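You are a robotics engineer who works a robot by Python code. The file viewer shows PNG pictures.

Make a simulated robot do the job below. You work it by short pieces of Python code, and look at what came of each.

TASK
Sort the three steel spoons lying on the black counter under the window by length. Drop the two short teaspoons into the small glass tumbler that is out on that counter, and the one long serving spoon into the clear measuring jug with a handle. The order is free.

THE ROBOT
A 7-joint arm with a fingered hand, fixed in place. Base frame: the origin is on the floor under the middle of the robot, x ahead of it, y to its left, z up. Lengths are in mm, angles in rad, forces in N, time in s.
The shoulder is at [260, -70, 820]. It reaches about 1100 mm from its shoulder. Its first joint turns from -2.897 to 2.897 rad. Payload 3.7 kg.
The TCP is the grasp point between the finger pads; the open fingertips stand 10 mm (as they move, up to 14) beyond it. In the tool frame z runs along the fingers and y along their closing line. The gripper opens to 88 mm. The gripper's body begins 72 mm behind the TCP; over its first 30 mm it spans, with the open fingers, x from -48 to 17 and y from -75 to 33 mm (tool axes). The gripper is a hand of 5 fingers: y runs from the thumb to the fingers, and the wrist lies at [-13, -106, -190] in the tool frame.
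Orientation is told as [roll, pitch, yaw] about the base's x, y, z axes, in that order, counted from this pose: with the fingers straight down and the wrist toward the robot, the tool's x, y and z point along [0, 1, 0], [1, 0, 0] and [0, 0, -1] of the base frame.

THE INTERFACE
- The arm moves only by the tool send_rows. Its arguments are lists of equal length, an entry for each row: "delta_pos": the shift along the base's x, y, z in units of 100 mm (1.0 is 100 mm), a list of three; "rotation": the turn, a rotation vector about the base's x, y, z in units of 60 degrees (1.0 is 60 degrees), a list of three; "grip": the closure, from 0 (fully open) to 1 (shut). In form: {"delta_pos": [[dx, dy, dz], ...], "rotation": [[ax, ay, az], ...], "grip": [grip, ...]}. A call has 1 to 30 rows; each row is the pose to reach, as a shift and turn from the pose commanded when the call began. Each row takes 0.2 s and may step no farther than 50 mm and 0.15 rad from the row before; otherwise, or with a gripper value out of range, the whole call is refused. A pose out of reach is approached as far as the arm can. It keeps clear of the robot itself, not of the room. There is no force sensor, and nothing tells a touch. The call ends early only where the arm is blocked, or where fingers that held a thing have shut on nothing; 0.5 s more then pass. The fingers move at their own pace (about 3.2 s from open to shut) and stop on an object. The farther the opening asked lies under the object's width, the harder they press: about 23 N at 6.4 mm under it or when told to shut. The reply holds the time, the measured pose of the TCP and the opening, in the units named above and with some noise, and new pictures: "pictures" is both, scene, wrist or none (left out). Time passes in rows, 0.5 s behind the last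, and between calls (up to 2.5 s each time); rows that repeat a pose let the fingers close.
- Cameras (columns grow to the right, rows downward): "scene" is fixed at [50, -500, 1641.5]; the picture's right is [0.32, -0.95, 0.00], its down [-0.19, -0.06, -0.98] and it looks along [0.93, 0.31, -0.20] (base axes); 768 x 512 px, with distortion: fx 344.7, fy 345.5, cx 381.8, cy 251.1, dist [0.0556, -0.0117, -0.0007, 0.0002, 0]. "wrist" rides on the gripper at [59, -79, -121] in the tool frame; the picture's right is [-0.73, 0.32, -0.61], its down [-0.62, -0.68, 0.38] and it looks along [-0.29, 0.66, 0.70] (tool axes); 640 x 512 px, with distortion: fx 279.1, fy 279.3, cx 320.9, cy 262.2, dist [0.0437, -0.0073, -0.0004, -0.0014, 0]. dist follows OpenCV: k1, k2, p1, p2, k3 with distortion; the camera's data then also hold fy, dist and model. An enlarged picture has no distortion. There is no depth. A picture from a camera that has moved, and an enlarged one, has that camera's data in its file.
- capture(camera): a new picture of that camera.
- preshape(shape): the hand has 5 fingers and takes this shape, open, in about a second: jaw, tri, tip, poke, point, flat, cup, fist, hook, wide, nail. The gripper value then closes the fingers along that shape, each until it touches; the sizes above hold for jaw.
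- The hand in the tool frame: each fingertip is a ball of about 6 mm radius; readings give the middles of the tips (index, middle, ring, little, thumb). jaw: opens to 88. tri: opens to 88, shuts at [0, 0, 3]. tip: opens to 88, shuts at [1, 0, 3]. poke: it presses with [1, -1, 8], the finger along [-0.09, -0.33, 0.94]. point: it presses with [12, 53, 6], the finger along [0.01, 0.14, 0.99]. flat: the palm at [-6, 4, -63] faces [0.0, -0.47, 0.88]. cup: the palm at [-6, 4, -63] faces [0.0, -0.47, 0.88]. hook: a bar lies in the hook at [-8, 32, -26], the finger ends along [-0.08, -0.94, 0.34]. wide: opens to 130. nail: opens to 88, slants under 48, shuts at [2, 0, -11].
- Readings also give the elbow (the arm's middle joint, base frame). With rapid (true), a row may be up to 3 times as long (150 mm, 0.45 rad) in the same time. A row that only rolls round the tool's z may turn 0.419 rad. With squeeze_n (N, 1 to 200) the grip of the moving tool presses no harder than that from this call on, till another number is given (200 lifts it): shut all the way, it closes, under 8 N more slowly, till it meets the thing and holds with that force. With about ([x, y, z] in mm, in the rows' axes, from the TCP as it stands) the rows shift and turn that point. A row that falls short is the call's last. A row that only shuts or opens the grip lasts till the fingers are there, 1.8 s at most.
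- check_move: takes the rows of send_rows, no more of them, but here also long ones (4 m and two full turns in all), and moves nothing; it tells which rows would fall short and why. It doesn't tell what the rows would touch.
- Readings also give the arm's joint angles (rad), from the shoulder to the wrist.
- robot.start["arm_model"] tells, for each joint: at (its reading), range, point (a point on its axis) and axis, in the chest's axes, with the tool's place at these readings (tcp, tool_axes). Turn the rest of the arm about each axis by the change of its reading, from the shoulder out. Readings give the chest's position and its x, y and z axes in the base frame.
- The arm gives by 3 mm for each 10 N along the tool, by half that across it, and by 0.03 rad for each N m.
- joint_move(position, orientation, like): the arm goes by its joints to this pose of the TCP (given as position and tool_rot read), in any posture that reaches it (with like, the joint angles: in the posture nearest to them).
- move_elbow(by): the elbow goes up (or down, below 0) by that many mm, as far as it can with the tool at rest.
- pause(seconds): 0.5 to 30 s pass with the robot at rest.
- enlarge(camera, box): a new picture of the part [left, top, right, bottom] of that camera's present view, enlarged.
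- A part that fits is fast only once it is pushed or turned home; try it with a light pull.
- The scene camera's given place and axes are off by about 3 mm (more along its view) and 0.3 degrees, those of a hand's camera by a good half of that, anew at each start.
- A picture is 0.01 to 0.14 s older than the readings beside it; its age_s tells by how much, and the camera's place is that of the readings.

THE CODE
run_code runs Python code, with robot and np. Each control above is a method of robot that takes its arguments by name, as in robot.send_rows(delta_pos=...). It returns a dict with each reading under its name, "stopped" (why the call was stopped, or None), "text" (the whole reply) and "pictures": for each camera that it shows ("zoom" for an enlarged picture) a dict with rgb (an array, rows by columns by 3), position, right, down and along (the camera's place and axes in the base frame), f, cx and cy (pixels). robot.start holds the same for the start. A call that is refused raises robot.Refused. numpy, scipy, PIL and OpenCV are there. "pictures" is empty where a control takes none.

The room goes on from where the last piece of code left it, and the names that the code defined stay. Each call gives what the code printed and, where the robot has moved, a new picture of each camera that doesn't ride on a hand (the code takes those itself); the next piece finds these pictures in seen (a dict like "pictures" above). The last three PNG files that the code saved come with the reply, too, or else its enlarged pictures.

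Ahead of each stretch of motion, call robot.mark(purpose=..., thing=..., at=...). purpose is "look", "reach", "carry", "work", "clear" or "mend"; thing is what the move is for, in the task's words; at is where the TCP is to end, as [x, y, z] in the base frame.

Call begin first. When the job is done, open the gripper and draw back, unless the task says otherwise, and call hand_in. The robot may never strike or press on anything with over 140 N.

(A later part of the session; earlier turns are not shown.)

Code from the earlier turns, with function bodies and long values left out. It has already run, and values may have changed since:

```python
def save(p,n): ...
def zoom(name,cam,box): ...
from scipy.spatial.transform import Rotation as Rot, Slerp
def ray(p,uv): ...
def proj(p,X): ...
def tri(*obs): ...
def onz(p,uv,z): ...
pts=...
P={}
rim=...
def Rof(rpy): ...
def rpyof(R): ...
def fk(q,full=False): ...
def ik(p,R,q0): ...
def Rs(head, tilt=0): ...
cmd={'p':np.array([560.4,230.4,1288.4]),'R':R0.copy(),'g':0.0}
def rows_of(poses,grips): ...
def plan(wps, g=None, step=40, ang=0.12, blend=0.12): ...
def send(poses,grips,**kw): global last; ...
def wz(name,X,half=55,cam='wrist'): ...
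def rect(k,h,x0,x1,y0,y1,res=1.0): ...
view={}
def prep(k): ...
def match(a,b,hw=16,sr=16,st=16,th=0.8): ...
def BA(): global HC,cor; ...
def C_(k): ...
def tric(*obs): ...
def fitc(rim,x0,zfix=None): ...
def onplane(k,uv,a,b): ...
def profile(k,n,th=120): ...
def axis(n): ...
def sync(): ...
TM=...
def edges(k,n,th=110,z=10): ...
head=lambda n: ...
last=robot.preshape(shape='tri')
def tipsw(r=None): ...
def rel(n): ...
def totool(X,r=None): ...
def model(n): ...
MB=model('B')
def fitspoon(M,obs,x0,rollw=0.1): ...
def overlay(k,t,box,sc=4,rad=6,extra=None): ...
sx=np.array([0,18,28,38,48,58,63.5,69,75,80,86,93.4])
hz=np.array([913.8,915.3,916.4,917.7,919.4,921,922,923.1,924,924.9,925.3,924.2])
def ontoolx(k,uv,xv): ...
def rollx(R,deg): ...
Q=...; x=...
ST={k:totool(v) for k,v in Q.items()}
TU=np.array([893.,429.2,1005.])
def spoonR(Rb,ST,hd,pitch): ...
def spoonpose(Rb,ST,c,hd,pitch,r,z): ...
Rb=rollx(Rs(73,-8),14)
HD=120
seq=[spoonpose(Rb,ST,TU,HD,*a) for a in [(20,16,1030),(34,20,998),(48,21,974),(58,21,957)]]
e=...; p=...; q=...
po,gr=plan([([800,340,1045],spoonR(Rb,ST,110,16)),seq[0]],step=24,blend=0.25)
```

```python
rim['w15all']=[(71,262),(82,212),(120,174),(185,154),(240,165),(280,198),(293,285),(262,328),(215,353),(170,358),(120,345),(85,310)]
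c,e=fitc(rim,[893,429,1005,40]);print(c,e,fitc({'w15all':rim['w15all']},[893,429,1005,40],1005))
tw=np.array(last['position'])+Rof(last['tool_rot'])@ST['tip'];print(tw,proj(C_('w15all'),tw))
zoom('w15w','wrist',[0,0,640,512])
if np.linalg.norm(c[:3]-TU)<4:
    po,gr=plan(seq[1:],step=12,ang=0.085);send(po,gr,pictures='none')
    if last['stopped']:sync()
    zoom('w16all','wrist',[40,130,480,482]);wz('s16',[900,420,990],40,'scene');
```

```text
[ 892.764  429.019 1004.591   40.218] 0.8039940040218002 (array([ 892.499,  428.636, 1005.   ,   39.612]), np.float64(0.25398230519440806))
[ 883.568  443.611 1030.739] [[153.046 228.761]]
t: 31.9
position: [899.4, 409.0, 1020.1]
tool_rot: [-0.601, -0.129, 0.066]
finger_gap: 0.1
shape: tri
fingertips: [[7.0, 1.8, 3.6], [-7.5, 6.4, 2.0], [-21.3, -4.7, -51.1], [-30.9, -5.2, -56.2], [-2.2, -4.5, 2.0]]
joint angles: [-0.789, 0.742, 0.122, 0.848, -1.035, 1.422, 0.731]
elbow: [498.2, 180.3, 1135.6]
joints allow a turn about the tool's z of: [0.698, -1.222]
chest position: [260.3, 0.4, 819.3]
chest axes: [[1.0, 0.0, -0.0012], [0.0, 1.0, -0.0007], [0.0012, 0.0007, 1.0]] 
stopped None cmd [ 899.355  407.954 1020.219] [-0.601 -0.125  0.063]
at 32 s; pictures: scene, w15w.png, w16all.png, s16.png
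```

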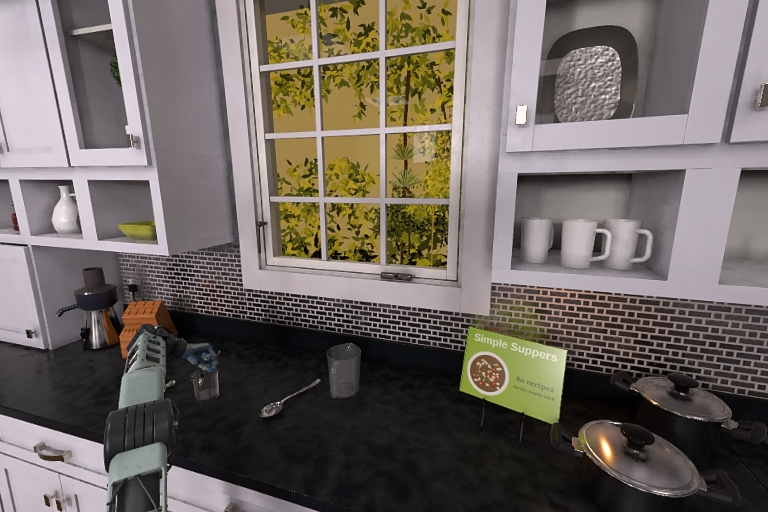

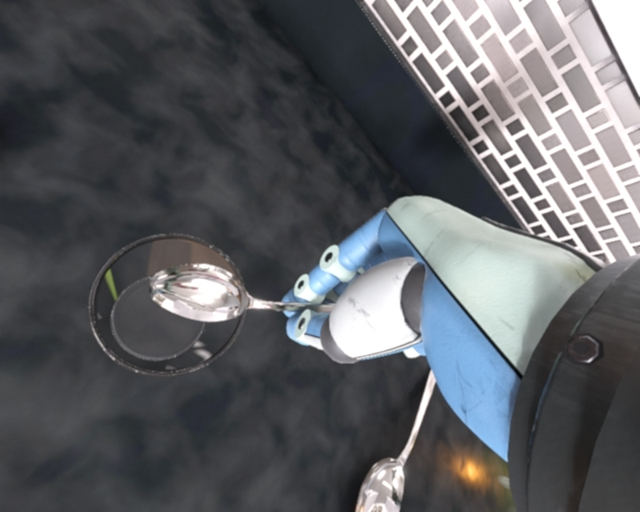

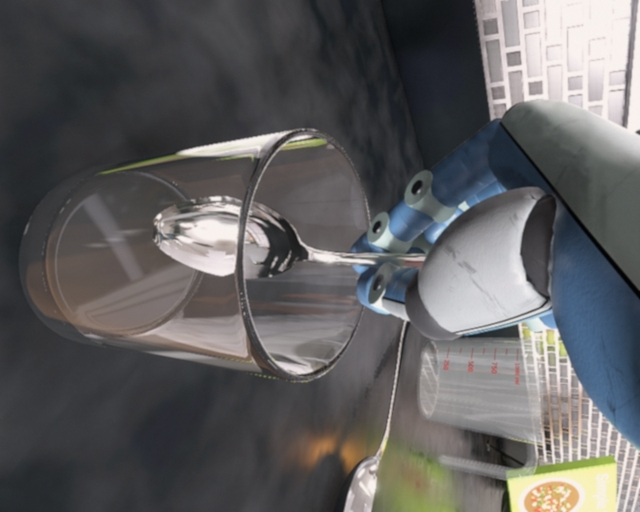

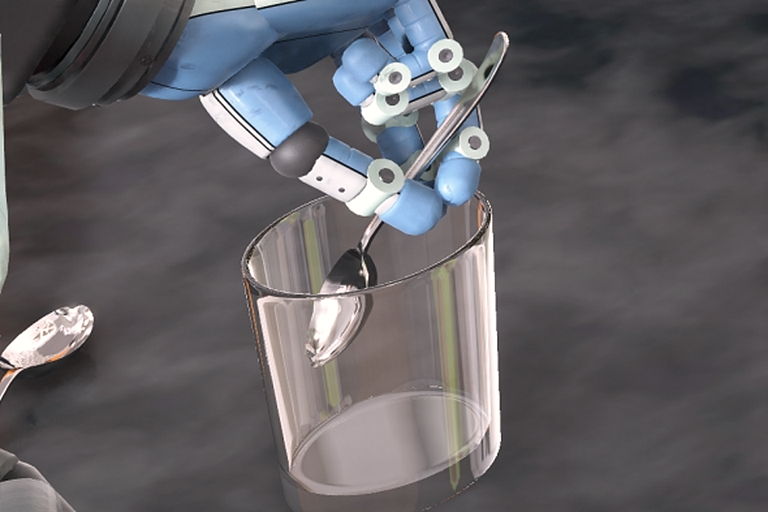

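```python
robot.mark(purpose='clear',thing='near teaspoon',at=cmd['p'].tolist())
send([(cmd['p'],cmd['R'])],[0.7],pictures='none')
if last['stopped']:sync()
zoom('w17all','wrist',[40,130,480,482]);wz('s17',[900,420,990],40,'scene');zoom('w17j','wrist',[240,330,465,510]);
```

```text
t: 33.1
position: [899.5, 408.9, 1020.0]
tool_rot: [-0.601, -0.129, 0.066]
finger_gap: 23.7
shape: tri
fingertips: [[7.0, 19.0, 3.0], [-6.9, 18.9, 3.5], [-21.8, -5.9, -45.9], [-30.2, -6.9, -51.8], [0.7, -20.3, 3.8]]
joint angles: [-0.789, 0.742, 0.122, 0.848, -1.033, 1.422, 0.731]
elbow: [498.2, 180.3, 1135.6]
joints allow a turn about the tool's z of: [0.698, -1.222]
chest position: [260.3, 0.4, 819.2]
chest axes: [[1.0, 0.0, -0.0012], [0.0, 1.0, -0.0007], [0.0012, 0.0007, 1.0]] 
stopped None cmd [ 899.355  407.954 1020.219] [-0.601 -0.125  0.063]
at 33 s; pictures: scene, w17all.png, s17.png, w17j.png
```

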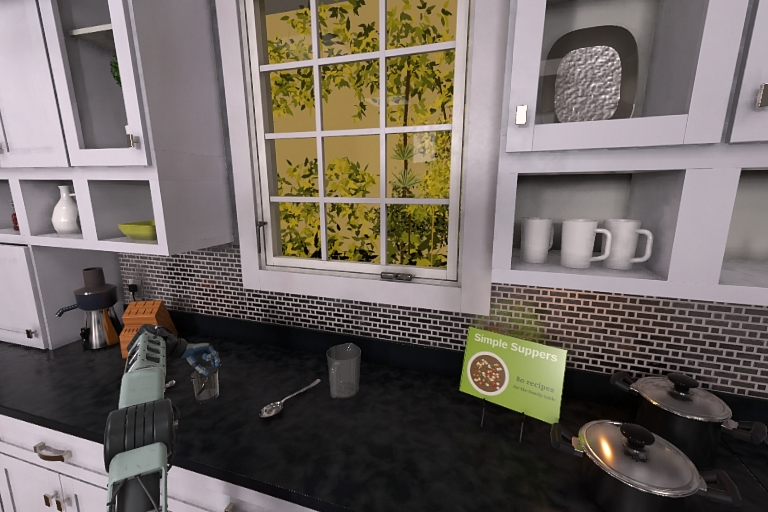

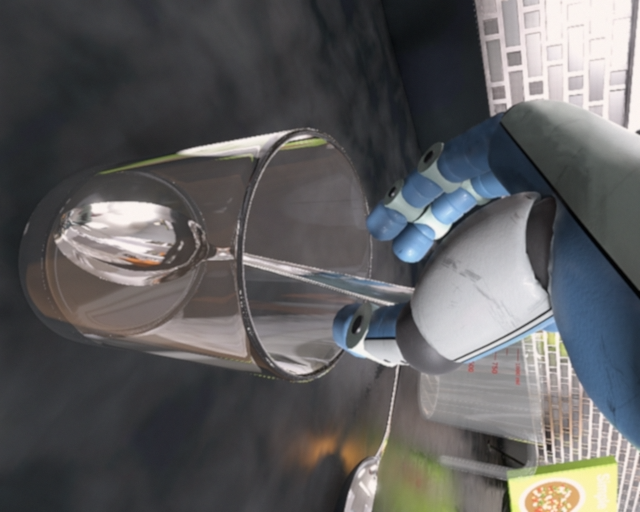

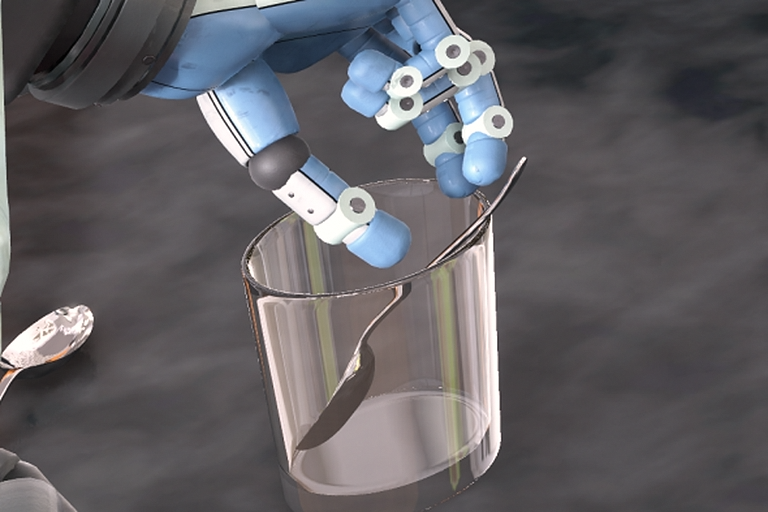

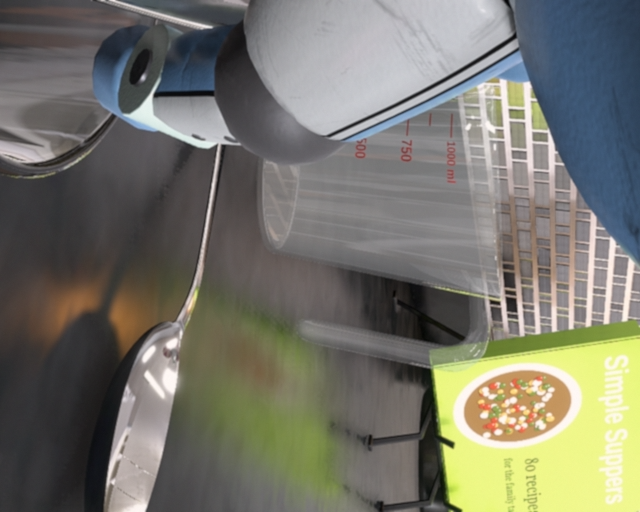

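```python
print(P['A_end'],P['A_neck'],head('A'))
gA=P['A_neck']-26*axis('A');gA[2]=924
q=np.array(last['joint angles'])
for hd in (27,35,42,48,55):
    for tl in (-12,-16,-20,-24):
        qq,e=ik(gA,Rs(hd,tl),np.array([-0.85,0.9,0.1,0.7,-0.8,1.4,1.6]));w=gA+Rs(hd,tl)@[-13,-106,-190]
        print(hd,tl,round(e,1),qq.round(2),np.linalg.norm(w-[260,-70,820]).round())
x,Q,e=fitspoon(MB,[('tip','w17all',(56,236)),('neck','w17all',(207,251)),('end','s17',(525,158)),('tip','s17',(298,447)),('neck','s17',(361,344))],np.r_[893,429,965,0,50,110],0.02);print(x,Q,e);QB=Q
```

```text
[799.888 554.844 914.369] [881.76  596.736 924.788] 27.098106793279953
27 -12 37.2 [-0.95  1.17  0.18  0.19 -0.86  1.82  1.97] 929.0
27 -16 27.4 [-0.96  1.17  0.15  0.19 -0.86  1.79  2.01] 917.0
27 -20 17.7 [-0.97  1.17  0.12  0.19 -0.86  1.76  2.04] 905.0
27 -24 8.2 [-0.98  1.17  0.08  0.19 -0.84  1.72  2.08] 894.0
35 -12 24.3 [-0.95  1.16  0.17  0.19 -0.85  1.76  1.85] 913.0
35 -16 14.0 [-0.96  1.16  0.13  0.19 -0.84  1.72  1.89] 901.0
35 -20 3.9 [-0.96  1.16  0.09  0.19 -0.81  1.69  1.93] 888.0
35 -24 0.0 [-0.97  1.04  0.04  0.45 -0.78  1.54  2.07] 876.0
42 -12 13.3 [-0.95  1.16  0.15  0.19 -0.82  1.7   1.75] 900.0
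42 -16 2.7 [-0.95  1.16  0.11  0.19 -0.79  1.67  1.79] 887.0
42 -20 0.0 [-0.95  1.02  0.07  0.49 -0.77  1.5   1.94] 874.0
42 -24 0.0 [-0.95  0.95  0.06  0.64 -0.78  1.39  2.04] 861.0
48 -12 4.1 [-0.94  1.15  0.13  0.19 -0.79  1.66  1.66] 889.0
48 -16 0.0 [-0.93  1.03  0.1   0.46 -0.76  1.5   1.8 ] 875.0
48 -20 0.0 [-0.93  0.95  0.09  0.63 -0.77  1.38  1.91] 862.0
48 -24 0.0 [-0.93  0.89  0.07  0.75 -0.79  1.28  2.  ] 849.0
55 -12 0.0 [-0.92  1.03  0.13  0.45 -0.76  1.49  1.65] 876.0
55 -16 0.0 [-0.91  0.95  0.12  0.62 -0.77  1.37  1.76] 863.0
55 -20 0.0 [-0.91  0.89  0.11  0.75 -0.78  1.26  1.85] 849.0
55 -24 0.0 [-0.91  0.84  0.1   0.85 -0.8   1.16  1.93] 836.0
[887.575 433.312 963.115  19.303  53.897 118.171] {'end': array([ 914.273,  376.179, 1032.804]), 'neck': array([887.575, 433.312, 963.115]), 'tip': array([874.861, 455.485, 924.499])} 1.4131662157980642
at 33 s; pictures: none, as the robot has not moved
```

```python
RA=Rs(45,-19)
pA=gA+4*RA[:,1];pA[2]=940
robot.mark(purpose='reach',thing='far teaspoon',at=[float(pA[0]),float(pA[1]),925])
p0=cmd['p']-45*cmd['R'][:,2]
po,gr=plan([(p0,cmd['R']),([865,520,1040],Rs(78,5)),([855,572,975],Rs(52,-18)),(pA,RA)],g=0.7,step=30,ang=0.13)
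print(np.array([p for p,R in po]).round());c=robot.check_move(**rows_of(po,gr));print(c['text'])
q=np.array(last['joint angles'])
for p,R in po:
    q,e=ik(p,R,q);print(q.round(2),round(e,1))
```

```text
[[ 898.  413. 1028.]
 [ 895.  425. 1043.]
 [ 890.  443. 1053.]
 [ 884.  462. 1051.]
 [ 878.  481. 1048.]
 [ 871.  500. 1044.]
 [ 866.  517. 1037.]
 [ 863.  531. 1027.]
 [ 861.  542. 1013.]
 [ 859.  553.  999.]
 [ 857.  563.  985.]
 [ 857.  573.  966.]
 [ 860.  579.  949.]
 [ 861.  582.  940.]]
would fall short: row 5, 6, 7, 8 (row 5: the arm is stretched; short by 7.0 mm and 0.035 rad; another posture of the arm reaches the last pose)
fingertips at the last pose, as now bent (base frame): [[880.0, 574.0, 939.0], [871.0, 565.0, 934.0], [832.0, 562.0, 977.0], [824.0, 555.0, 979.0], [848.0, 597.0, 937.0]]
[-0.8   0.76  0.12  0.8  -1.03  1.45  0.7 ] 0.0
[-0.81  0.8   0.13  0.69 -1.03  1.5   0.66] 0.0
[-0.83  0.86  0.14  0.53 -1.    1.56  0.64] 0.0
[-0.84  0.93  0.16  0.37 -0.96  1.63  0.67] 0.0
[-0.86  1.01  0.2   0.19 -0.94  1.69  0.7 ] 2.7
[-0.86  1.01  0.26  0.19 -0.92  1.68  0.82] 6.4
[-0.86  1.01  0.31  0.19 -0.92  1.67  0.95] 6.7
[-0.86  1.03  0.33  0.19 -0.93  1.66  1.08] 3.4
[-0.9   1.1   0.32  0.06 -0.94  1.69  1.17] 0.0
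[-0.92  1.13  0.31  0.03 -0.94  1.68  1.31] 4.0
[-0.93  1.15  0.29  0.03 -0.94  1.67  1.45] 7.8
[-0.94  1.18  0.27  0.03 -0.94  1.67  1.58] 8.2
[-0.95  1.2   0.26  0.03 -0.94  1.67  1.67] 6.0
[-0.95  1.21  0.25  0.03 -0.94  1.68  1.7 ] 4.0
at 33 s; pictures: scene
```

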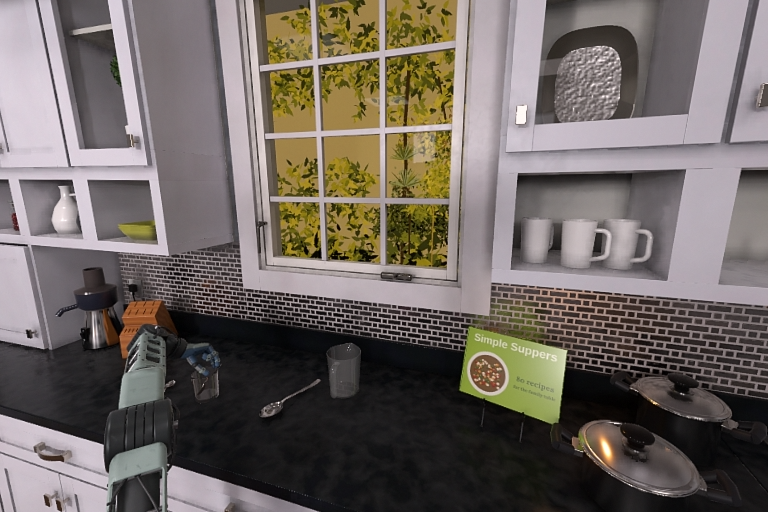

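```python
wd=lambda p,R:np.linalg.norm(p+R@[-13,-106,-190]-[260,-70,820])
RA=Rs(46,-19)
po,gr=plan([(cmd['p']-35*cmd['R'][:,2],Rs(97,28)),([850,505,1030],Rs(88,0)),([850,567,975],Rs(59,-17)),(pA,RA)],g=0.7,step=30,ang=0.13)
print(np.array([[*p,wd(p,R)] for p,R in po]).round());c=robot.check_move(**rows_of(po,gr));print(c['text'])
if c['text'].startswith('every row'):
    send(po,gr,pictures='none')
    if last['stopped']:sync()
    rel('A');zoom('w18all','wrist',[0,0,560,448]);zoom('w18g','wrist',[200,220,420,396]);wz('s18',[855,580,930],30,'scene');
```

```text
[[ 898.  412. 1027.  843.]
 [ 895.  423. 1038.  854.]
 [ 888.  439. 1044.  862.]
 [ 877.  457. 1042.  861.]
 [ 866.  476. 1037.  856.]
 [ 857.  495. 1032.  850.]
 [ 851.  511. 1024.  846.]
 [ 850.  525. 1013.  845.]
 [ 850.  538. 1001.  846.]
 [ 850.  551.  989.  849.]
 [ 851.  563.  976.  853.]
 [ 855.  573.  959.  861.]
 [ 859.  579.  946.  870.]
 [ 861.  582.  940.  874.]]
every row is in reach
fingertips at the last pose, as now bent (base frame): [[880.0, 575.0, 939.0], [871.0, 565.0, 934.0], [833.0, 561.0, 977.0], [825.0, 555.0, 979.0], [848.0, 597.0, 937.0]]
t: 36.3
position: [861.2, 582.9, 939.4]
tool_rot: [0.334, 0.0, -0.769]
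finger_gap: 23.6
shape: tri
fingertips: [[7.0, 19.0, 3.0], [-6.9, 18.9, 3.5], [-21.8, -5.9, -45.9], [-30.2, -6.9, -51.8], [0.7, -20.3, 3.8]]
joint angles: [-0.941, 0.986, 0.065, 0.508, -0.75, 1.473, 1.862]
elbow: [502.7, 263.8, 1043.2]
joints allow a turn about the tool's z of: [0.0, -2.967]
chest position: [260.3, 0.6, 819.2]
chest axes: [[1.0, 0.0, -0.0012], [0.0, 1.0, -0.0011], [0.0012, 0.0011, 1.0]] 
stopped None cmd [861.442 582.064 940.   ] [ 0.332  0.    -0.768]
tips: along (from neck), across (to fingers), z
 [[-11.3  18.5 938.9]
 [-23.6  22.6 933.8]
 [-29.4 -16.9 936. ]]
at 36 s; pictures: scene, w18all.png, w18g.png, s18.png
```

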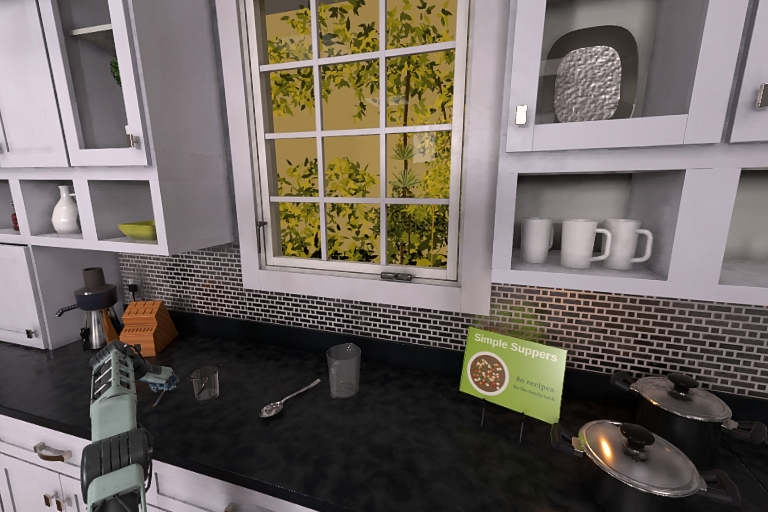

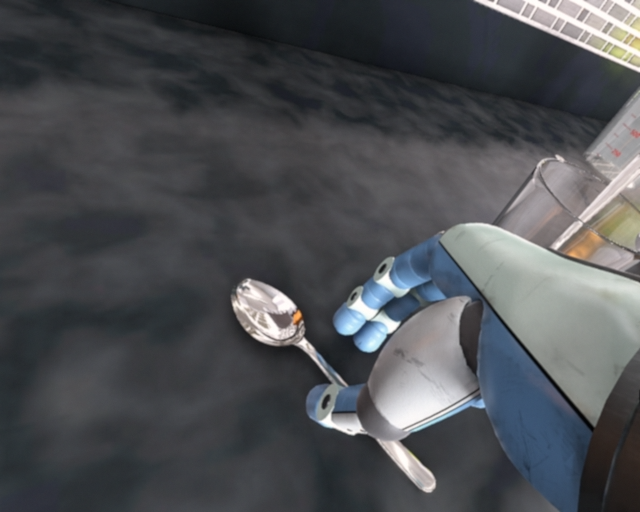

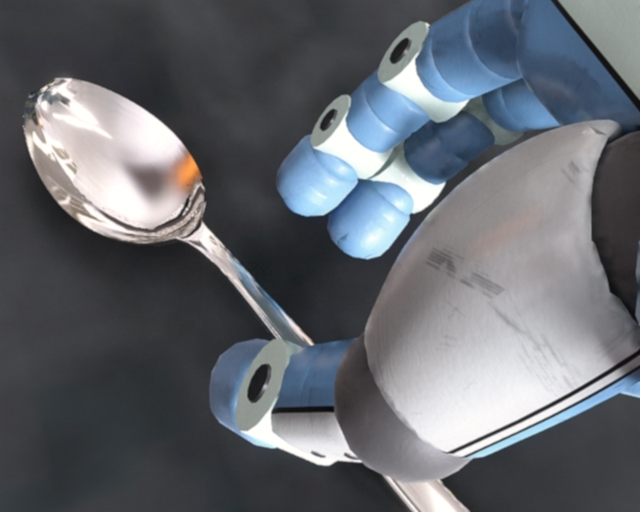

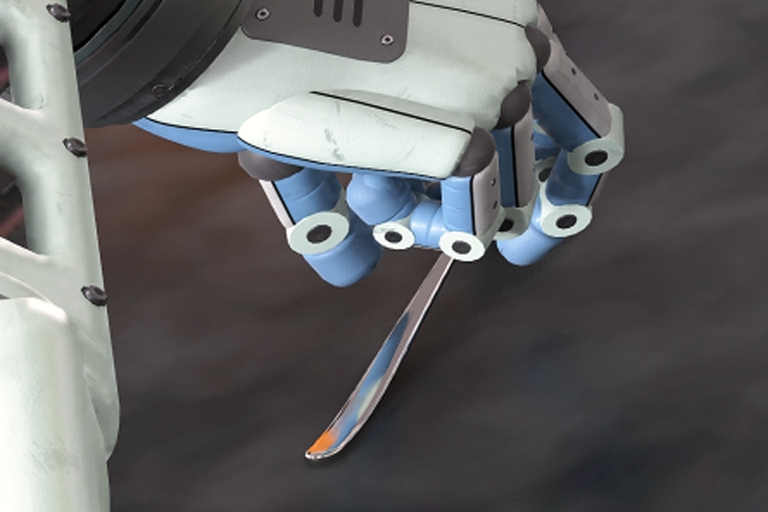

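```python
for k in('w18all','w18g'):view[k]='W18'
view['s18']='S'
for a,b in [('z1','w18all'),('wa','w18all'),('sa','w18all'),('w0','w18all')]:
    m=match(a,b,th=0.75);print(len(m));TM+=m[::max(1,len(m)//25)]
pts['A_neck']+=(('w18g',(192,231)),);pts['A_end']+=(('w18all',(432,489)),)
BA()
for k,v in pts.items():
    P[k],e=tric(*v);print(k,P[k],e)
print(head('A'));rel('A')
print(proj(C_('s18'),tipsw()),proj(C_('w18g'),tipsw()))
```

```text
149
5
11
190
counter 911.8090461896861 +- 1.191321191559944 rms 0.7350230010507354 mount [ 1.703  0.142  4.302 -4.143  1.255  0.825]
S [-0.453  0.011  0.067 -0.476 -2.918  3.923]
W0 [-0.184 -0.308  0.088 -0.272  0.673 -0.073]
W18 [-0.337  0.36  -0.213  0.221 -1.392  0.65 ]
W2 [-0.218  0.384  0.572 -0.79  -0.352 -0.243]
W3 [ 0.839  0.477 -0.296 -0.182  1.448 -0.345]
W5 [ 0.089 -0.898  0.062 -0.012 -0.064  0.217]
A_end [799.94  552.628 914.172] [0.743 0.243 0.977]
A_neck [882.684 594.24  924.409] [0.362 0.623 0.572]
A_tip [931.375 618.948 916.453] [0.82 0.82]
B_end [669.091 269.732 913.446] [0.11 0.11]
B_neck [722.259 346.264 923.912] [0.239 0.266 0.238 0.395]
B_tip [748.755 384.052 921.727] [0.74  1.357 0.641]
C_end [1105.947  106.179  910.519] [0.64  0.679 0.53 ]
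C_neck [919.073 147.284 931.335] [0.164 0.203 0.152]
C_tip [834.415 164.302 937.438] [0.05 0.05]
26.698178287449
tips: along (from neck), across (to fingers), z
 [[-10.9  15.9 938.9]
 [-23.1  20.1 933.8]
 [-29.2 -19.3 936. ]]
[[508.694 192.692]
 [507.411 232.689]
 [342.78  250.071]] [[303.473 190.433]
 [353.433 233.009]
 [244.125 388.193]]
at 36 s; pictures: none, as the robot has not moved
```

```python
piv=P['A_neck']+21.6*axis('A')
def arc(a,z):return np.r_[piv[:2]-49*np.array([np.cos(np.radians(a)),np.sin(np.radians(a))]),z]
po=[(arc(28,933),Rs(47,-18.5)),(arc(29,927),Rs(48,-18)),(arc(36,925.5),Rs(50,-17)),(arc(45,925.5),Rs(51.5,-16.2)),(arc(52,925.5),Rs(52,-16))];gr=[0.7,0.7,0.74,0.79,0.79]
robot.mark(purpose='reach',thing='far teaspoon',at=po[-1][0].tolist())
c=robot.check_move(**rows_of(po,gr));print(c['text'],[wd(*a) for a in po])
if c['text'].startswith('every row'):
    send(po,gr,pictures='none')
    if last['stopped']:sync()
    print(tipsw());zoom('w19all','wrist',[100,160,480,464]);zoom('w19g','wrist',[225,235,385,363]);wz('s19',[865,570,930],26,'scene');
```

```text
every row is in reach
fingertips at the last pose, as now bent (base frame): [[891.0, 560.0, 924.0], [883.0, 549.0, 920.0], [847.0, 543.0, 964.0], [839.0, 536.0, 967.0], [856.0, 579.0, 923.0]] [np.float64(868.9603922099176), np.float64(866.3881165354684), np.float64(863.3943985390749), np.float64(861.6678010984449), np.float64(860.9735119857434)]
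t: 37.6
position: [871.7, 566.0, 926.0]
tool_rot: [0.282, 0.001, -0.659]
finger_gap: 17.6
shape: tri
fingertips: [[7.7, 14.9, 2.6], [-6.5, 13.8, 2.9], [-20.6, -5.5, -46.9], [-31.2, -7.5, -51.9], [1.0, -15.8, 3.5]]
joint angles: [-0.899, 0.925, 0.087, 0.653, -0.742, 1.367, 1.78]
elbow: [505.2, 240.4, 1067.4]
joints allow a turn about the tool's z of: [0.175, -2.793]
chest position: [260.2, 0.5, 819.3]
chest axes: [[1.0, 0.0001, -0.0011], [-0.0001, 1.0, -0.0008], [0.0011, 0.0008, 1.0]] 
stopped None cmd [871.814 565.332 925.5  ] [ 0.279  0.    -0.663]
[[888.451 563.296 925.631]
 [879.278 553.255 921.392]
 [860.391 577.206 922.932]]
at 38 s; pictures: scene, w19all.png, w19g.png, s19.png
```

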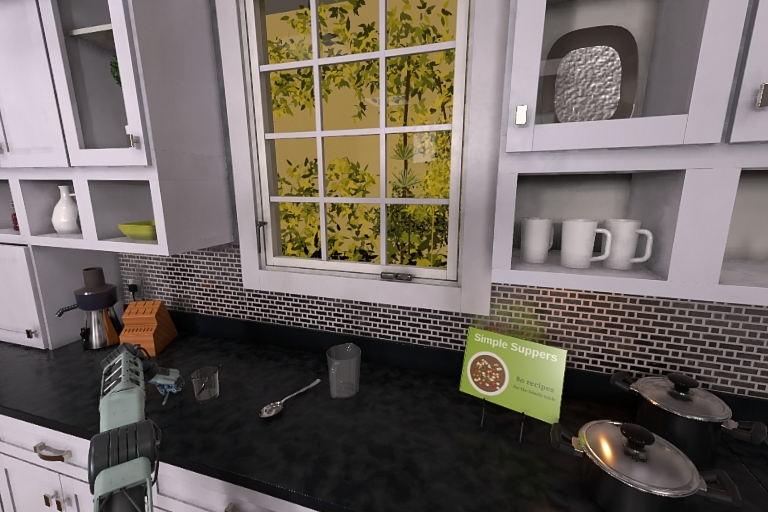

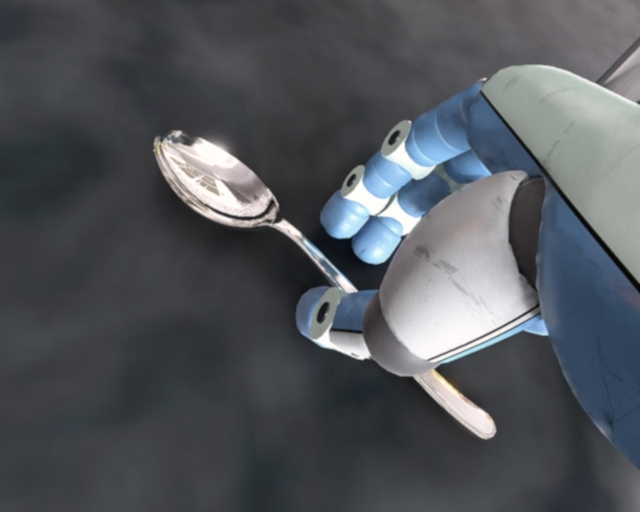

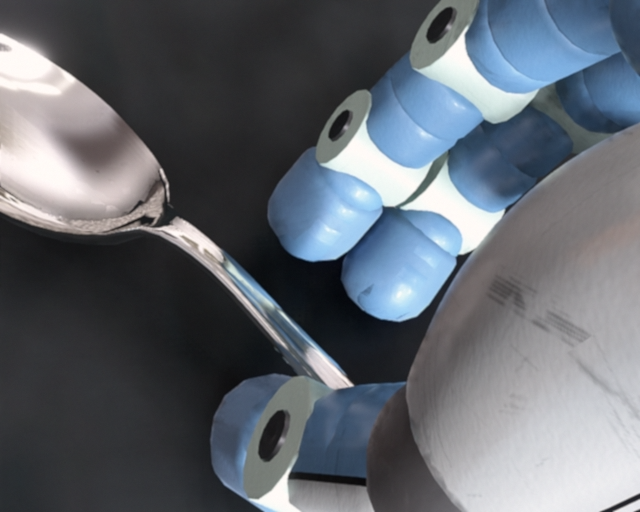

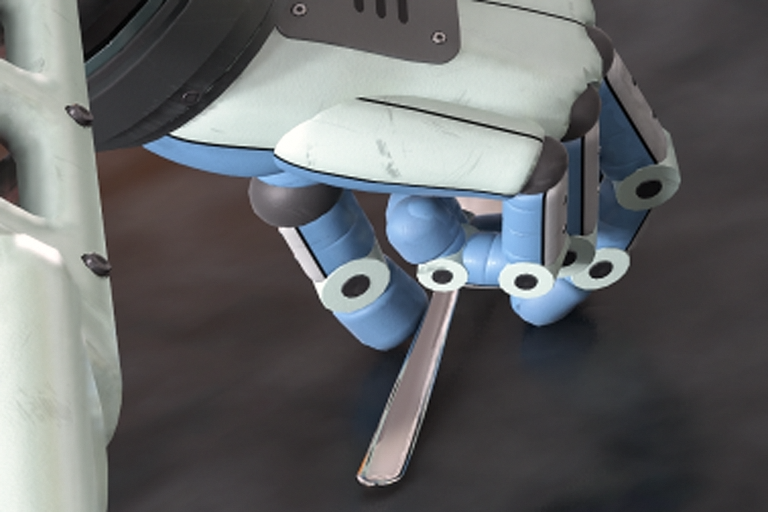

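```python
print(tric(('w19all',(492,436)),('s19',(379,485))))
P['G_neck']=onz(C_('w19g'),(160,222),924.4);P['G_end']=onz(C_('w19all'),(492,436),914.1);print(P['G_neck'],P['G_end'],head('G'),np.linalg.norm(P['G_neck']-P['G_end']));rel('G')
x,Q,e=fitspoon(MB,[('tip','w19all',(162,135)),('neck','w19g',(160,222)),('end','w19all',(492,436)),('end','s19',(379,485))],np.r_[P['G_neck'],10,0,45]);print(x,Q,e)
```

```text
(array([814.575, 527.382, 915.087]), array([0.319, 0.319]))
[888.919 584.59  924.4  ] [814.236 526.878 914.1  ] 37.695431528617995 94.9438004871249
tips: along (from neck), across (to fingers), z
 [[-13.4  16.6 925.6]
 [-26.8  18.9 921.4]
 [-27.1 -11.6 922.9]]
[888.696 584.633 924.209  11.462   0.68   38.954] {'end': array([814.668, 527.442, 915.127]), 'neck': array([888.696, 584.633, 924.209]), 'tip': array([924.364, 614.04 , 921.467])} 0.28813451858829175
at 38 s; pictures: none, as the robot has not moved
```

```python
RA=Rs(51,-15);p=cmd['p']+[0,0,-1.7]-1.0*axis('G')
send([(p,RA)],[0.79],pictures='none');rel('G')
if tipsw()[2,2]<922.4:
    send([(p,RA)],[1.0],squeeze_n=4,pictures='none');rel('G')
    zoom('w20all','wrist',[100,160,480,464]);zoom('w20g','wrist',[255,255,375,351]);wz('s20',[865,570,930],26,'scene');
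```

```text
t: 38.1
position: [871.4, 565.7, 926.0]
tool_rot: [0.268, -0.007, -0.678]
finger_gap: 17.9
shape: tri
fingertips: [[7.7, 14.9, 2.6], [-6.5, 13.8, 2.9], [-20.6, -5.5, -46.9], [-30.4, -6.3, -52.1], [1.0, -15.8, 3.5]]
joint angles: [-0.904, 0.942, 0.082, 0.618, -0.742, 1.4, 1.775]
elbow: [506.6, 248.7, 1058.1]
joints allow a turn about the tool's z of: [0.175, -2.793]
chest position: [260.2, 0.6, 819.3]
chest axes: [[1.0, -0.0001, -0.0011], [0.0001, 1.0, -0.0009], [0.0011, 0.0009, 1.0]] 
stopped None cmd [871.022 564.721 923.8  ] [ 0.262  0.    -0.681]
tips: along (from neck), across (to fingers), z
 [[-14.1  16.8 925.6]
 [-27.5  19.  921.6]
 [-27.2 -11.5 922.8]]
at 38 s; pictures: scene
```

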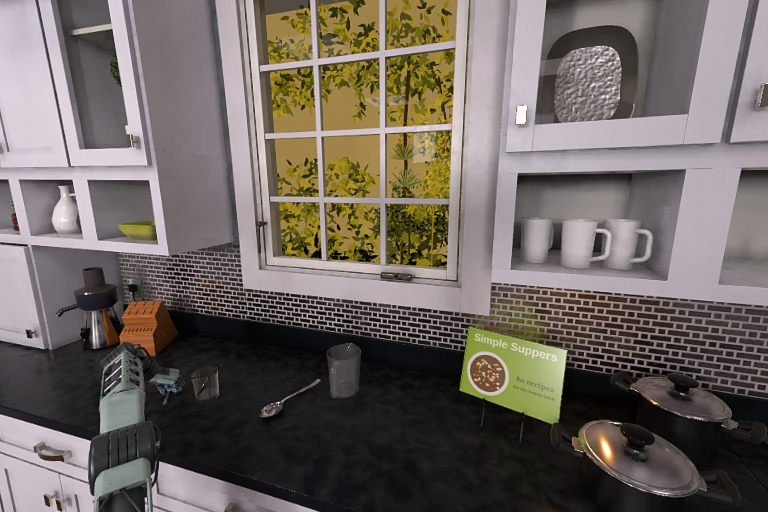

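```python
send([(cmd['p'],RA)],[1.0],squeeze_n=4,pictures='none');rel('G')
zoom('w20all','wrist',[100,160,480,464]);zoom('w20g','wrist',[255,255,375,351]);wz('s20',[865,570,930],26,'scene');
```

```text
t: 39.6
position: [870.8, 564.7, 925.8]
tool_rot: [0.261, -0.003, -0.677]
finger_gap: 2.3
shape: tri
fingertips: [[7.0, 7.2, 2.7], [-7.6, 8.3, 3.1], [-21.4, -6.0, -49.1], [-30.1, -6.9, -53.9], [-0.1, -6.8, 3.1]]
joint angles: [-0.902, 0.948, 0.084, 0.609, -0.74, 1.41, 1.766]
elbow: [506.9, 249.9, 1058.2]
joints allow a turn about the tool's z of: [0.175, -2.793]
chest position: [260.2, 0.5, 819.3]
chest axes: [[1.0, 0.0, -0.0011], [0.0, 1.0, -0.0008], [0.0011, 0.0008, 1.0]] 
stopped None cmd [871.022 564.721 923.8  ] [ 0.262  0.    -0.681]
tips: along (from neck), across (to fingers), z
 [[-17.6   9.9 925. ]
 [-30.9  14.3 920.9]
 [-27.4  -2.1 922.8]]
at 40 s; pictures: scene, w20all.png, w20g.png, s20.png
```

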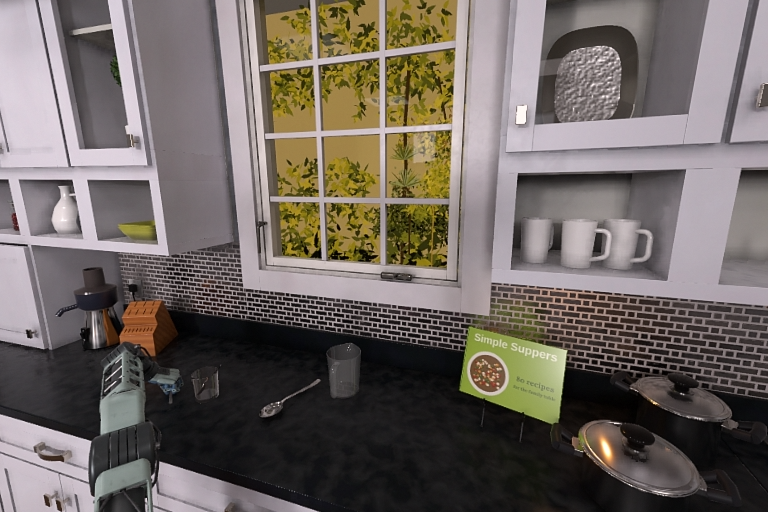

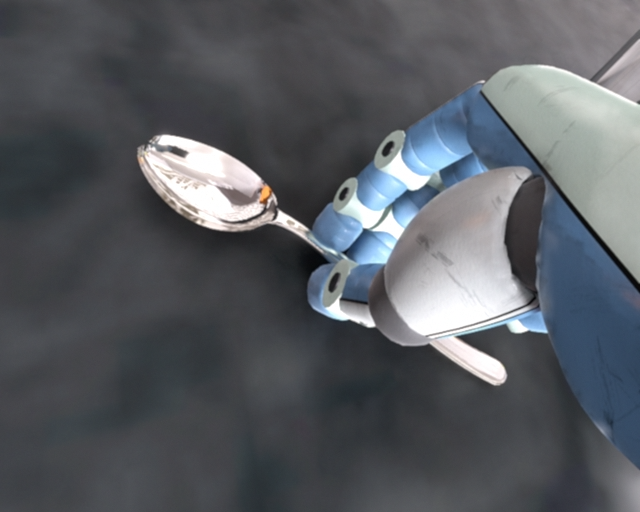

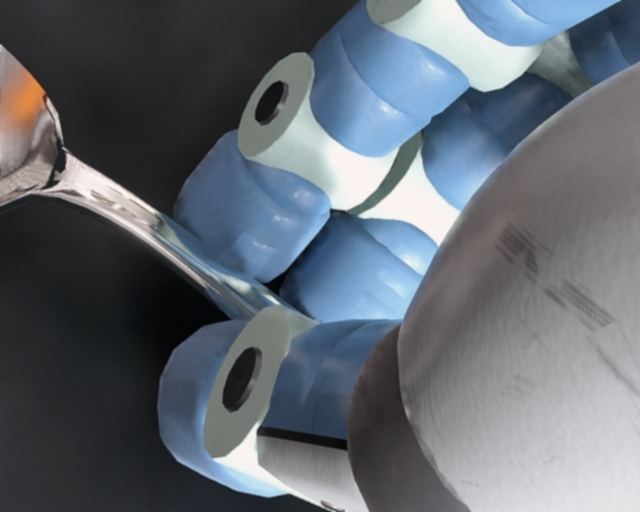

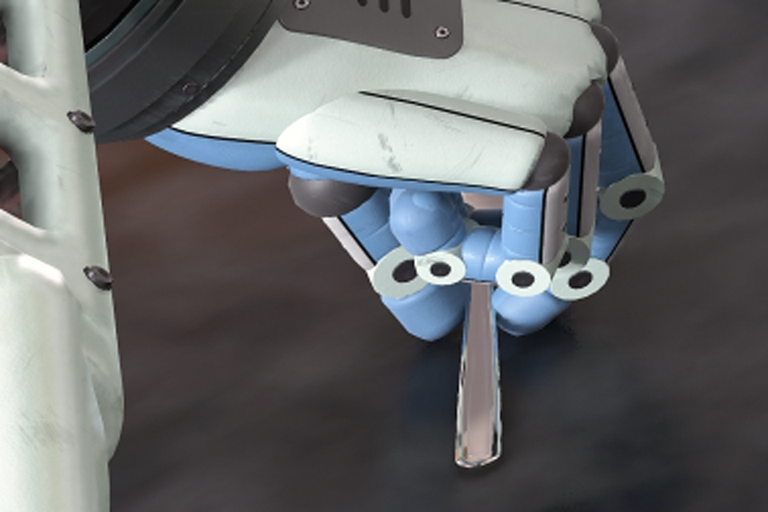

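```python
robot.mark(purpose='carry',thing='far teaspoon',at=[912,420,1020])
p=cmd['p'].copy();send([(p+[0,0,dz],RA) for dz in (4,10,17)],[1.0]*3,pictures='none')
if last['stopped']:sync()
zoom('w21all','wrist',[100,160,480,464]);zoom('w21g','wrist',[255,255,375,351]);wz('s21',[865,570,938],26,'scene');
```

```text
t: 40.8
position: [871.6, 564.8, 940.0]
tool_rot: [0.26, 0.002, -0.678]
finger_gap: 2.1
shape: tri
fingertips: [[7.0, 7.2, 2.7], [-7.6, 8.3, 3.1], [-21.1, -5.0, -49.3], [-31.3, -6.4, -56.2], [-0.1, -6.8, 3.1]]
joint angles: [-0.904, 0.958, 0.084, 0.55, -0.733, 1.447, 1.735]
elbow: [504.4, 252.9, 1054.0]
joints allow a turn about the tool's z of: [0.0, -2.793]
chest position: [260.3, 0.6, 819.2]
chest axes: [[1.0, 0.0, -0.0012], [0.0, 1.0, -0.001], [0.0012, 0.001, 1.0]] 
stopped None cmd [871.022 564.721 940.8  ] [ 0.262  0.    -0.681]
at 41 s; pictures: scene, w21all.png, w21g.png, s21.png
```

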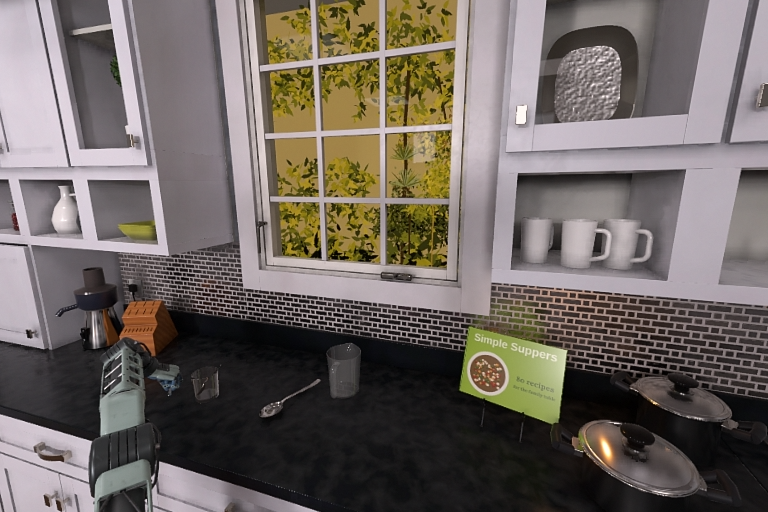

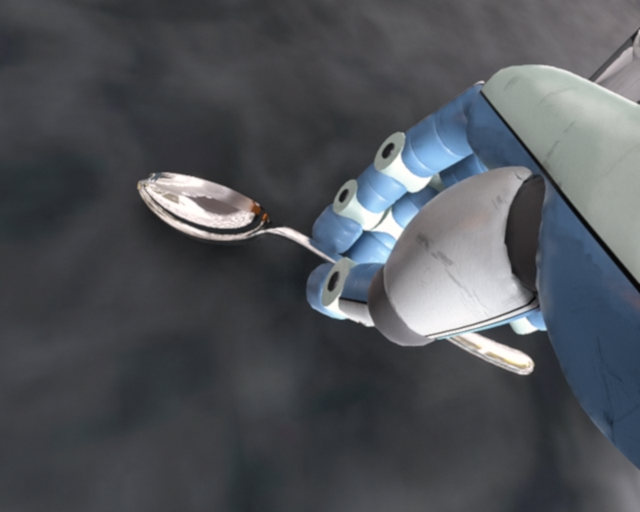

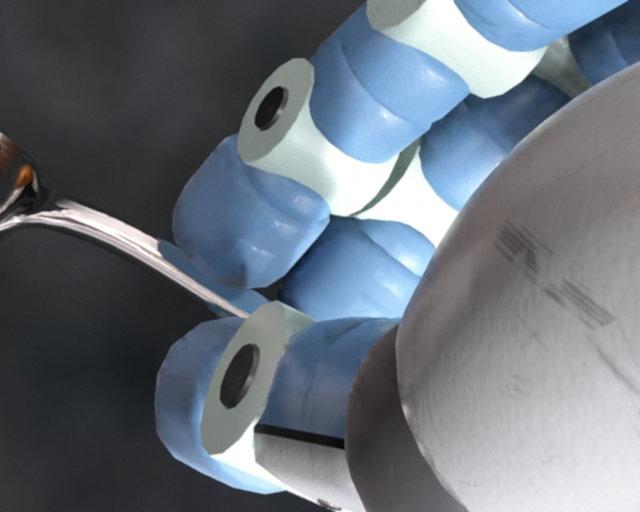

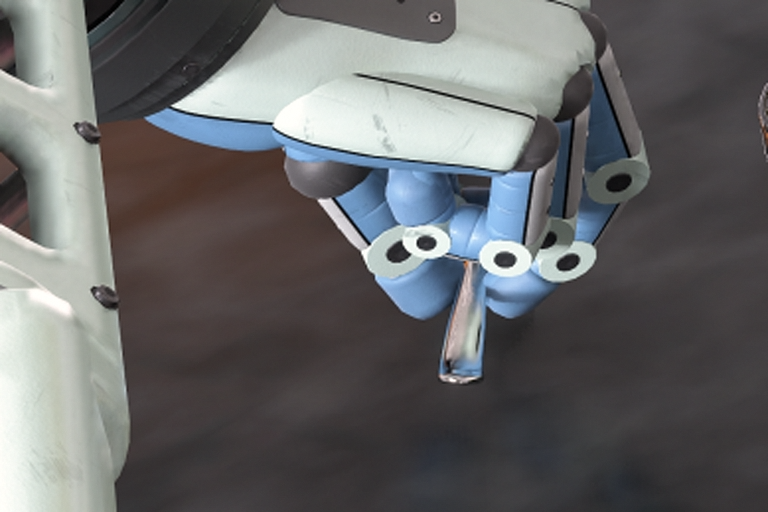

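```python
x,Q,e=fitspoon(MB,[('tip','w21all',(143,179)),('neck','w21all',(266,226)),('end','w21all',(533,368)),('end','s21',(460,381))],np.r_[P['G_neck'],25,10,50]);print(x,Q,e)
Rsp=Rot.from_euler('xyz',x[3:],degrees=True);cl=x[:3]+Rsp.apply(np.c_[sx-93.4,0*sx,hz-924.2]);print(np.c_[sx,totool(cl)].round(1))
r20=dict(position=[870.8,564.7,925.8],tool_rot=[0.261,-0.003,-0.677])
x0,Q0,e=fitspoon(MB,[('tip','w20all',(145,141)),('neck','w20all',(276,215)),('end','w20all',(504,380)),('end','s20',(477,465))],np.r_[P['G_neck'],5,0,50]);print(x0,Q0,e)
Rsp=Rot.from_euler('xyz',x0[3:],degrees=True);cl=x0[:3]+Rsp.apply(np.c_[sx-93.4,0*sx,hz-924.2]);print(np.c_[sx,totool(cl,r20)].round(1))
```

```text
[889.404 584.422 931.548  21.941  13.294  50.888] {'end': array([827.643, 514.616, 943.642]), 'neck': array([889.404, 584.422, 931.548]), 'tip': array([916.851, 619.506, 918.892])} 1.0396240854691783
[[  0.  -63.5  -2.8 -20.6]
 [ 18.  -47.   -2.1 -13.4]
 [ 28.  -37.7  -1.7  -9.5]
 [ 38.  -28.3  -1.1  -5.9]
 [ 48.  -18.7  -0.4  -2.6]
 [ 58.   -9.2   0.2   0.9]
 [ 63.5  -3.9   0.6   2.6]
 [ 69.    1.4   1.    4.3]
 [ 75.    7.1   1.4   6.4]
 [ 80.   11.9   1.8   8.1]
 [ 86.   17.3   1.9  10.6]
 [ 93.4  23.4   1.6  15. ]]
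[890.875 583.273 925.051   6.601  -0.139  48.505] {'end': array([828.107, 514.119, 914.496]), 'neck': array([890.875, 583.273, 925.051]), 'tip': array([921.332, 618.092, 922.941])} 0.47265898999477685
[[  0.  -66.8  -1.6  -6.2]
 [ 18.  -49.1  -0.6  -3. ]
 [ 28.  -39.2   0.   -1.5]
 [ 38.  -29.2   0.6  -0.2]
 [ 48.  -19.1   1.3   0.7]
 [ 58.   -9.    2.    1.7]
 [ 63.5  -3.5   2.3   2.2]
 [ 69.    2.1   2.7   2.5]
 [ 75.    8.1   3.1   3.2]
 [ 80.   13.2   3.5   3.6]
 [ 86.   19.1   3.8   4.8]
 [ 93.4  25.9   4.    7.7]]
at 41 s; pictures: none, as the robot has not moved
```

```python
RA=Rs(60,-9);b=(Q['neck']+Q['tip'])/2;p=np.r_[b[:2]-50*np.array([np.cos(np.radians(60)),np.sin(np.radians(60))]),924.0]
robot.mark(purpose='mend',thing='far teaspoon',at=p.tolist())
po,gr=plan([(p,RA)],step=7,ang=0.08);c=robot.check_move(**rows_of(po,gr));print(p,c['text'],[wd(*a) for a in po])
if c['text'].startswith('every row'):
    send(po,gr,pictures='none')
    if last['stopped']:sync()
    zoom('w22g','wrist',[255,255,375,351])
    send([(cmd['p'],cmd['R'])],[1.0],squeeze_n=9,pictures='none');print(tipsw())
    if last['stopped']:sync()
    zoom('w23all','wrist',[100,160,480,464]);zoom('w23g','wrist',[255,255,375,351]);wz('s23',[870,565,930],26,'scene');
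```

```text
[878.127 558.663 924.   ] every row is in reach
fingertips at the last pose, as now bent (base frame): [[889.0, 561.0, 922.0], [881.0, 548.0, 920.0], [859.0, 536.0, 971.0], [853.0, 528.0, 974.0], [872.0, 563.0, 921.0]] [np.float64(869.5666415733017), np.float64(869.0411572357451), np.float64(868.7502149201106)]
t: 41.9
position: [878.5, 558.8, 925.0]
tool_rot: [0.157, -0.001, -0.524]
finger_gap: 1.8
shape: tri
fingertips: [[7.0, 7.2, 2.7], [-7.9, 5.7, 2.1], [-21.1, -5.0, -49.3], [-31.3, -6.4, -56.2], [1.6, -4.7, 2.1]]
joint angles: [-0.876, 0.965, 0.115, 0.56, -0.728, 1.415, 1.548]
elbow: [515.8, 246.9, 1050.5]
joints allow a turn about the tool's z of: [0.0, -2.443]
chest position: [260.3, 0.6, 819.3]
chest axes: [[1.0, 0.0001, -0.0012], [-0.0001, 1.0, -0.0009], [0.0012, 0.0009, 1.0]] 
stopped None cmd [878.127 558.663 924.   ] [ 0.157  0.    -0.524]
t: 42.5
position: [878.2, 558.9, 924.8]
tool_rot: [0.157, -0.001, -0.524]
finger_gap: 0.6
shape: tri
fingertips: [[7.0, 7.2, 2.7], [-6.3, 5.9, 1.5], [-20.7, -2.6, -53.8], [-31.3, -5.0, -58.6], [1.7, -4.7, 1.7]]
joint angles: [-0.876, 0.965, 0.115, 0.56, -0.728, 1.415, 1.55]
elbow: [515.8, 246.9, 1050.5]
joints allow a turn about the tool's z of: [0.0, -2.443]
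chest position: [260.2, 0.5, 819.3]
chest axes: [[1.0, 0.0, -0.0011], [0.0, 1.0, -0.0009], [0.0011, 0.0009, 1.0]] 
stopped None cmd [878.127 558.663 924.   ] [ 0.157  0.    -0.524]
[[888.106 561.648 923.235]
 [880.314 550.762 922.339]
 [875.105 562.935 923.382]]
at 43 s; pictures: scene, w23all.png, w23g.png, s23.png
```

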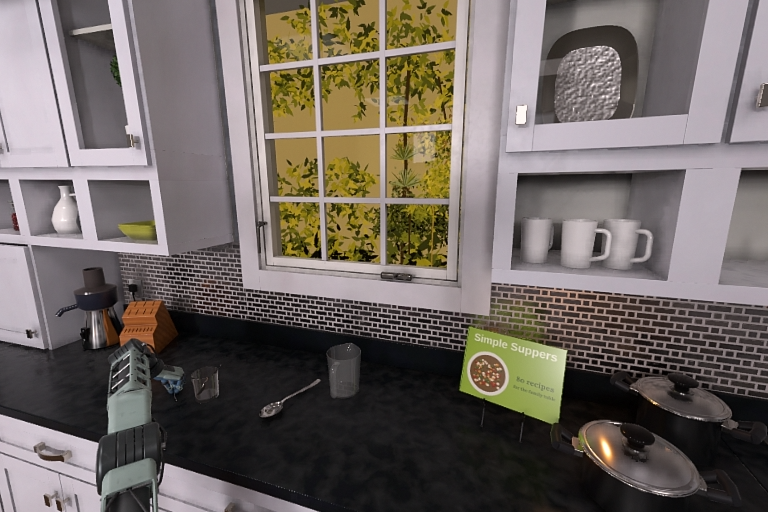

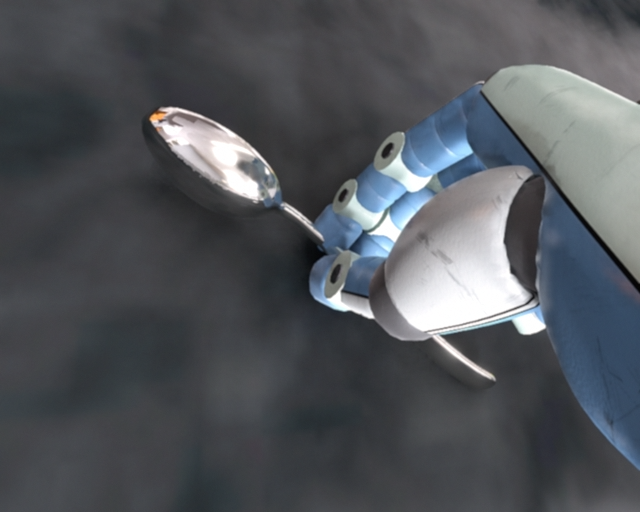

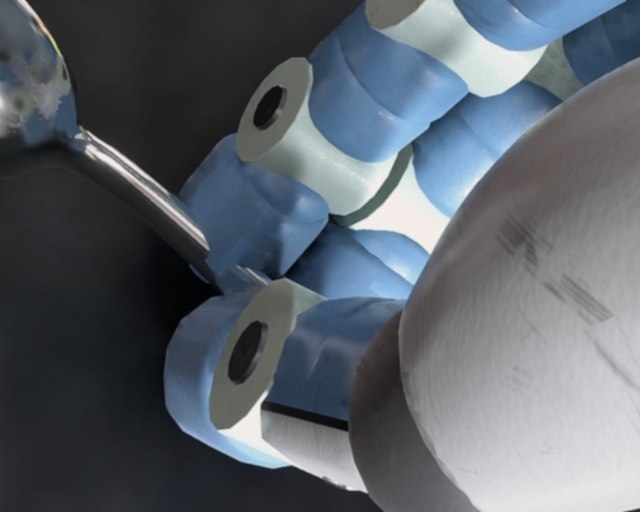

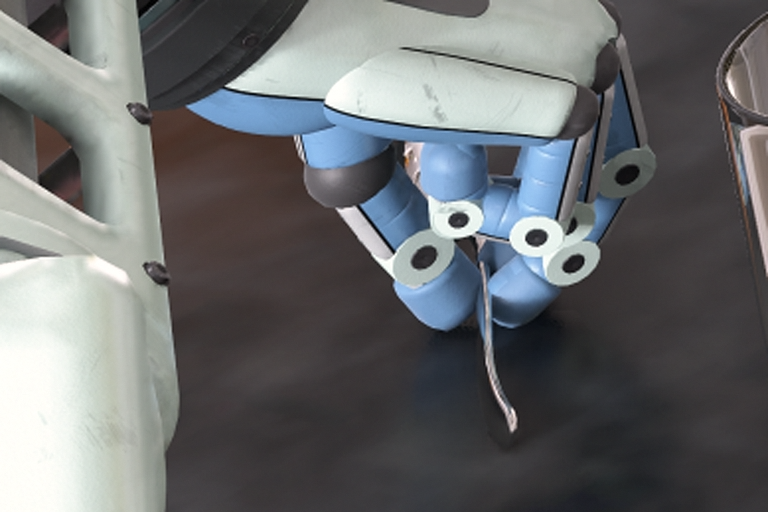

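```python
robot.mark(purpose='carry',thing='far teaspoon',at=[912,420,1020])
p=cmd['p'].copy();po=[(p+np.array([-0.15,-0.3,1])*dz,Rs(60+dz*0.15,-9)) for dz in (4,11,19,27)];print([wd(*a) for a in po])
send(po,[1.0]*4,pictures='none')
if last['stopped']:sync()
zoom('w24all','wrist',[100,160,480,464]);zoom('w24g','wrist',[255,255,375,351]);wz('s24',[870,555,950],30,'scene');
```

```text
[np.float64(867.8824572069622), np.float64(866.4381443991737), np.float64(864.9042649524476), np.float64(863.4962055065721)]
t: 43.8
position: [874.9, 550.4, 951.1]
tool_rot: [0.154, -0.001, -0.448]
finger_gap: 0.7
shape: tri
fingertips: [[6.2, 6.8, 3.4], [-8.0, 6.8, 2.9], [-21.2, -4.2, -55.5], [-30.5, -4.9, -58.8], [-1.0, -4.8, 2.0]]
joint angles: [-0.843, 0.904, 0.182, 0.625, -0.764, 1.384, 1.494]
elbow: [513.4, 226.6, 1075.5]
joints allow a turn about the tool's z of: [0.175, -2.443]
chest position: [260.3, 0.5, 819.2]
chest axes: [[1.0, 0.0001, -0.0012], [-0.0001, 1.0, -0.0009], [0.0012, 0.0009, 1.0]] 
stopped None cmd [874.077 550.563 951.   ] [ 0.157  0.    -0.453]
at 44 s; pictures: scene, w24all.png, w24g.png, s24.png
```

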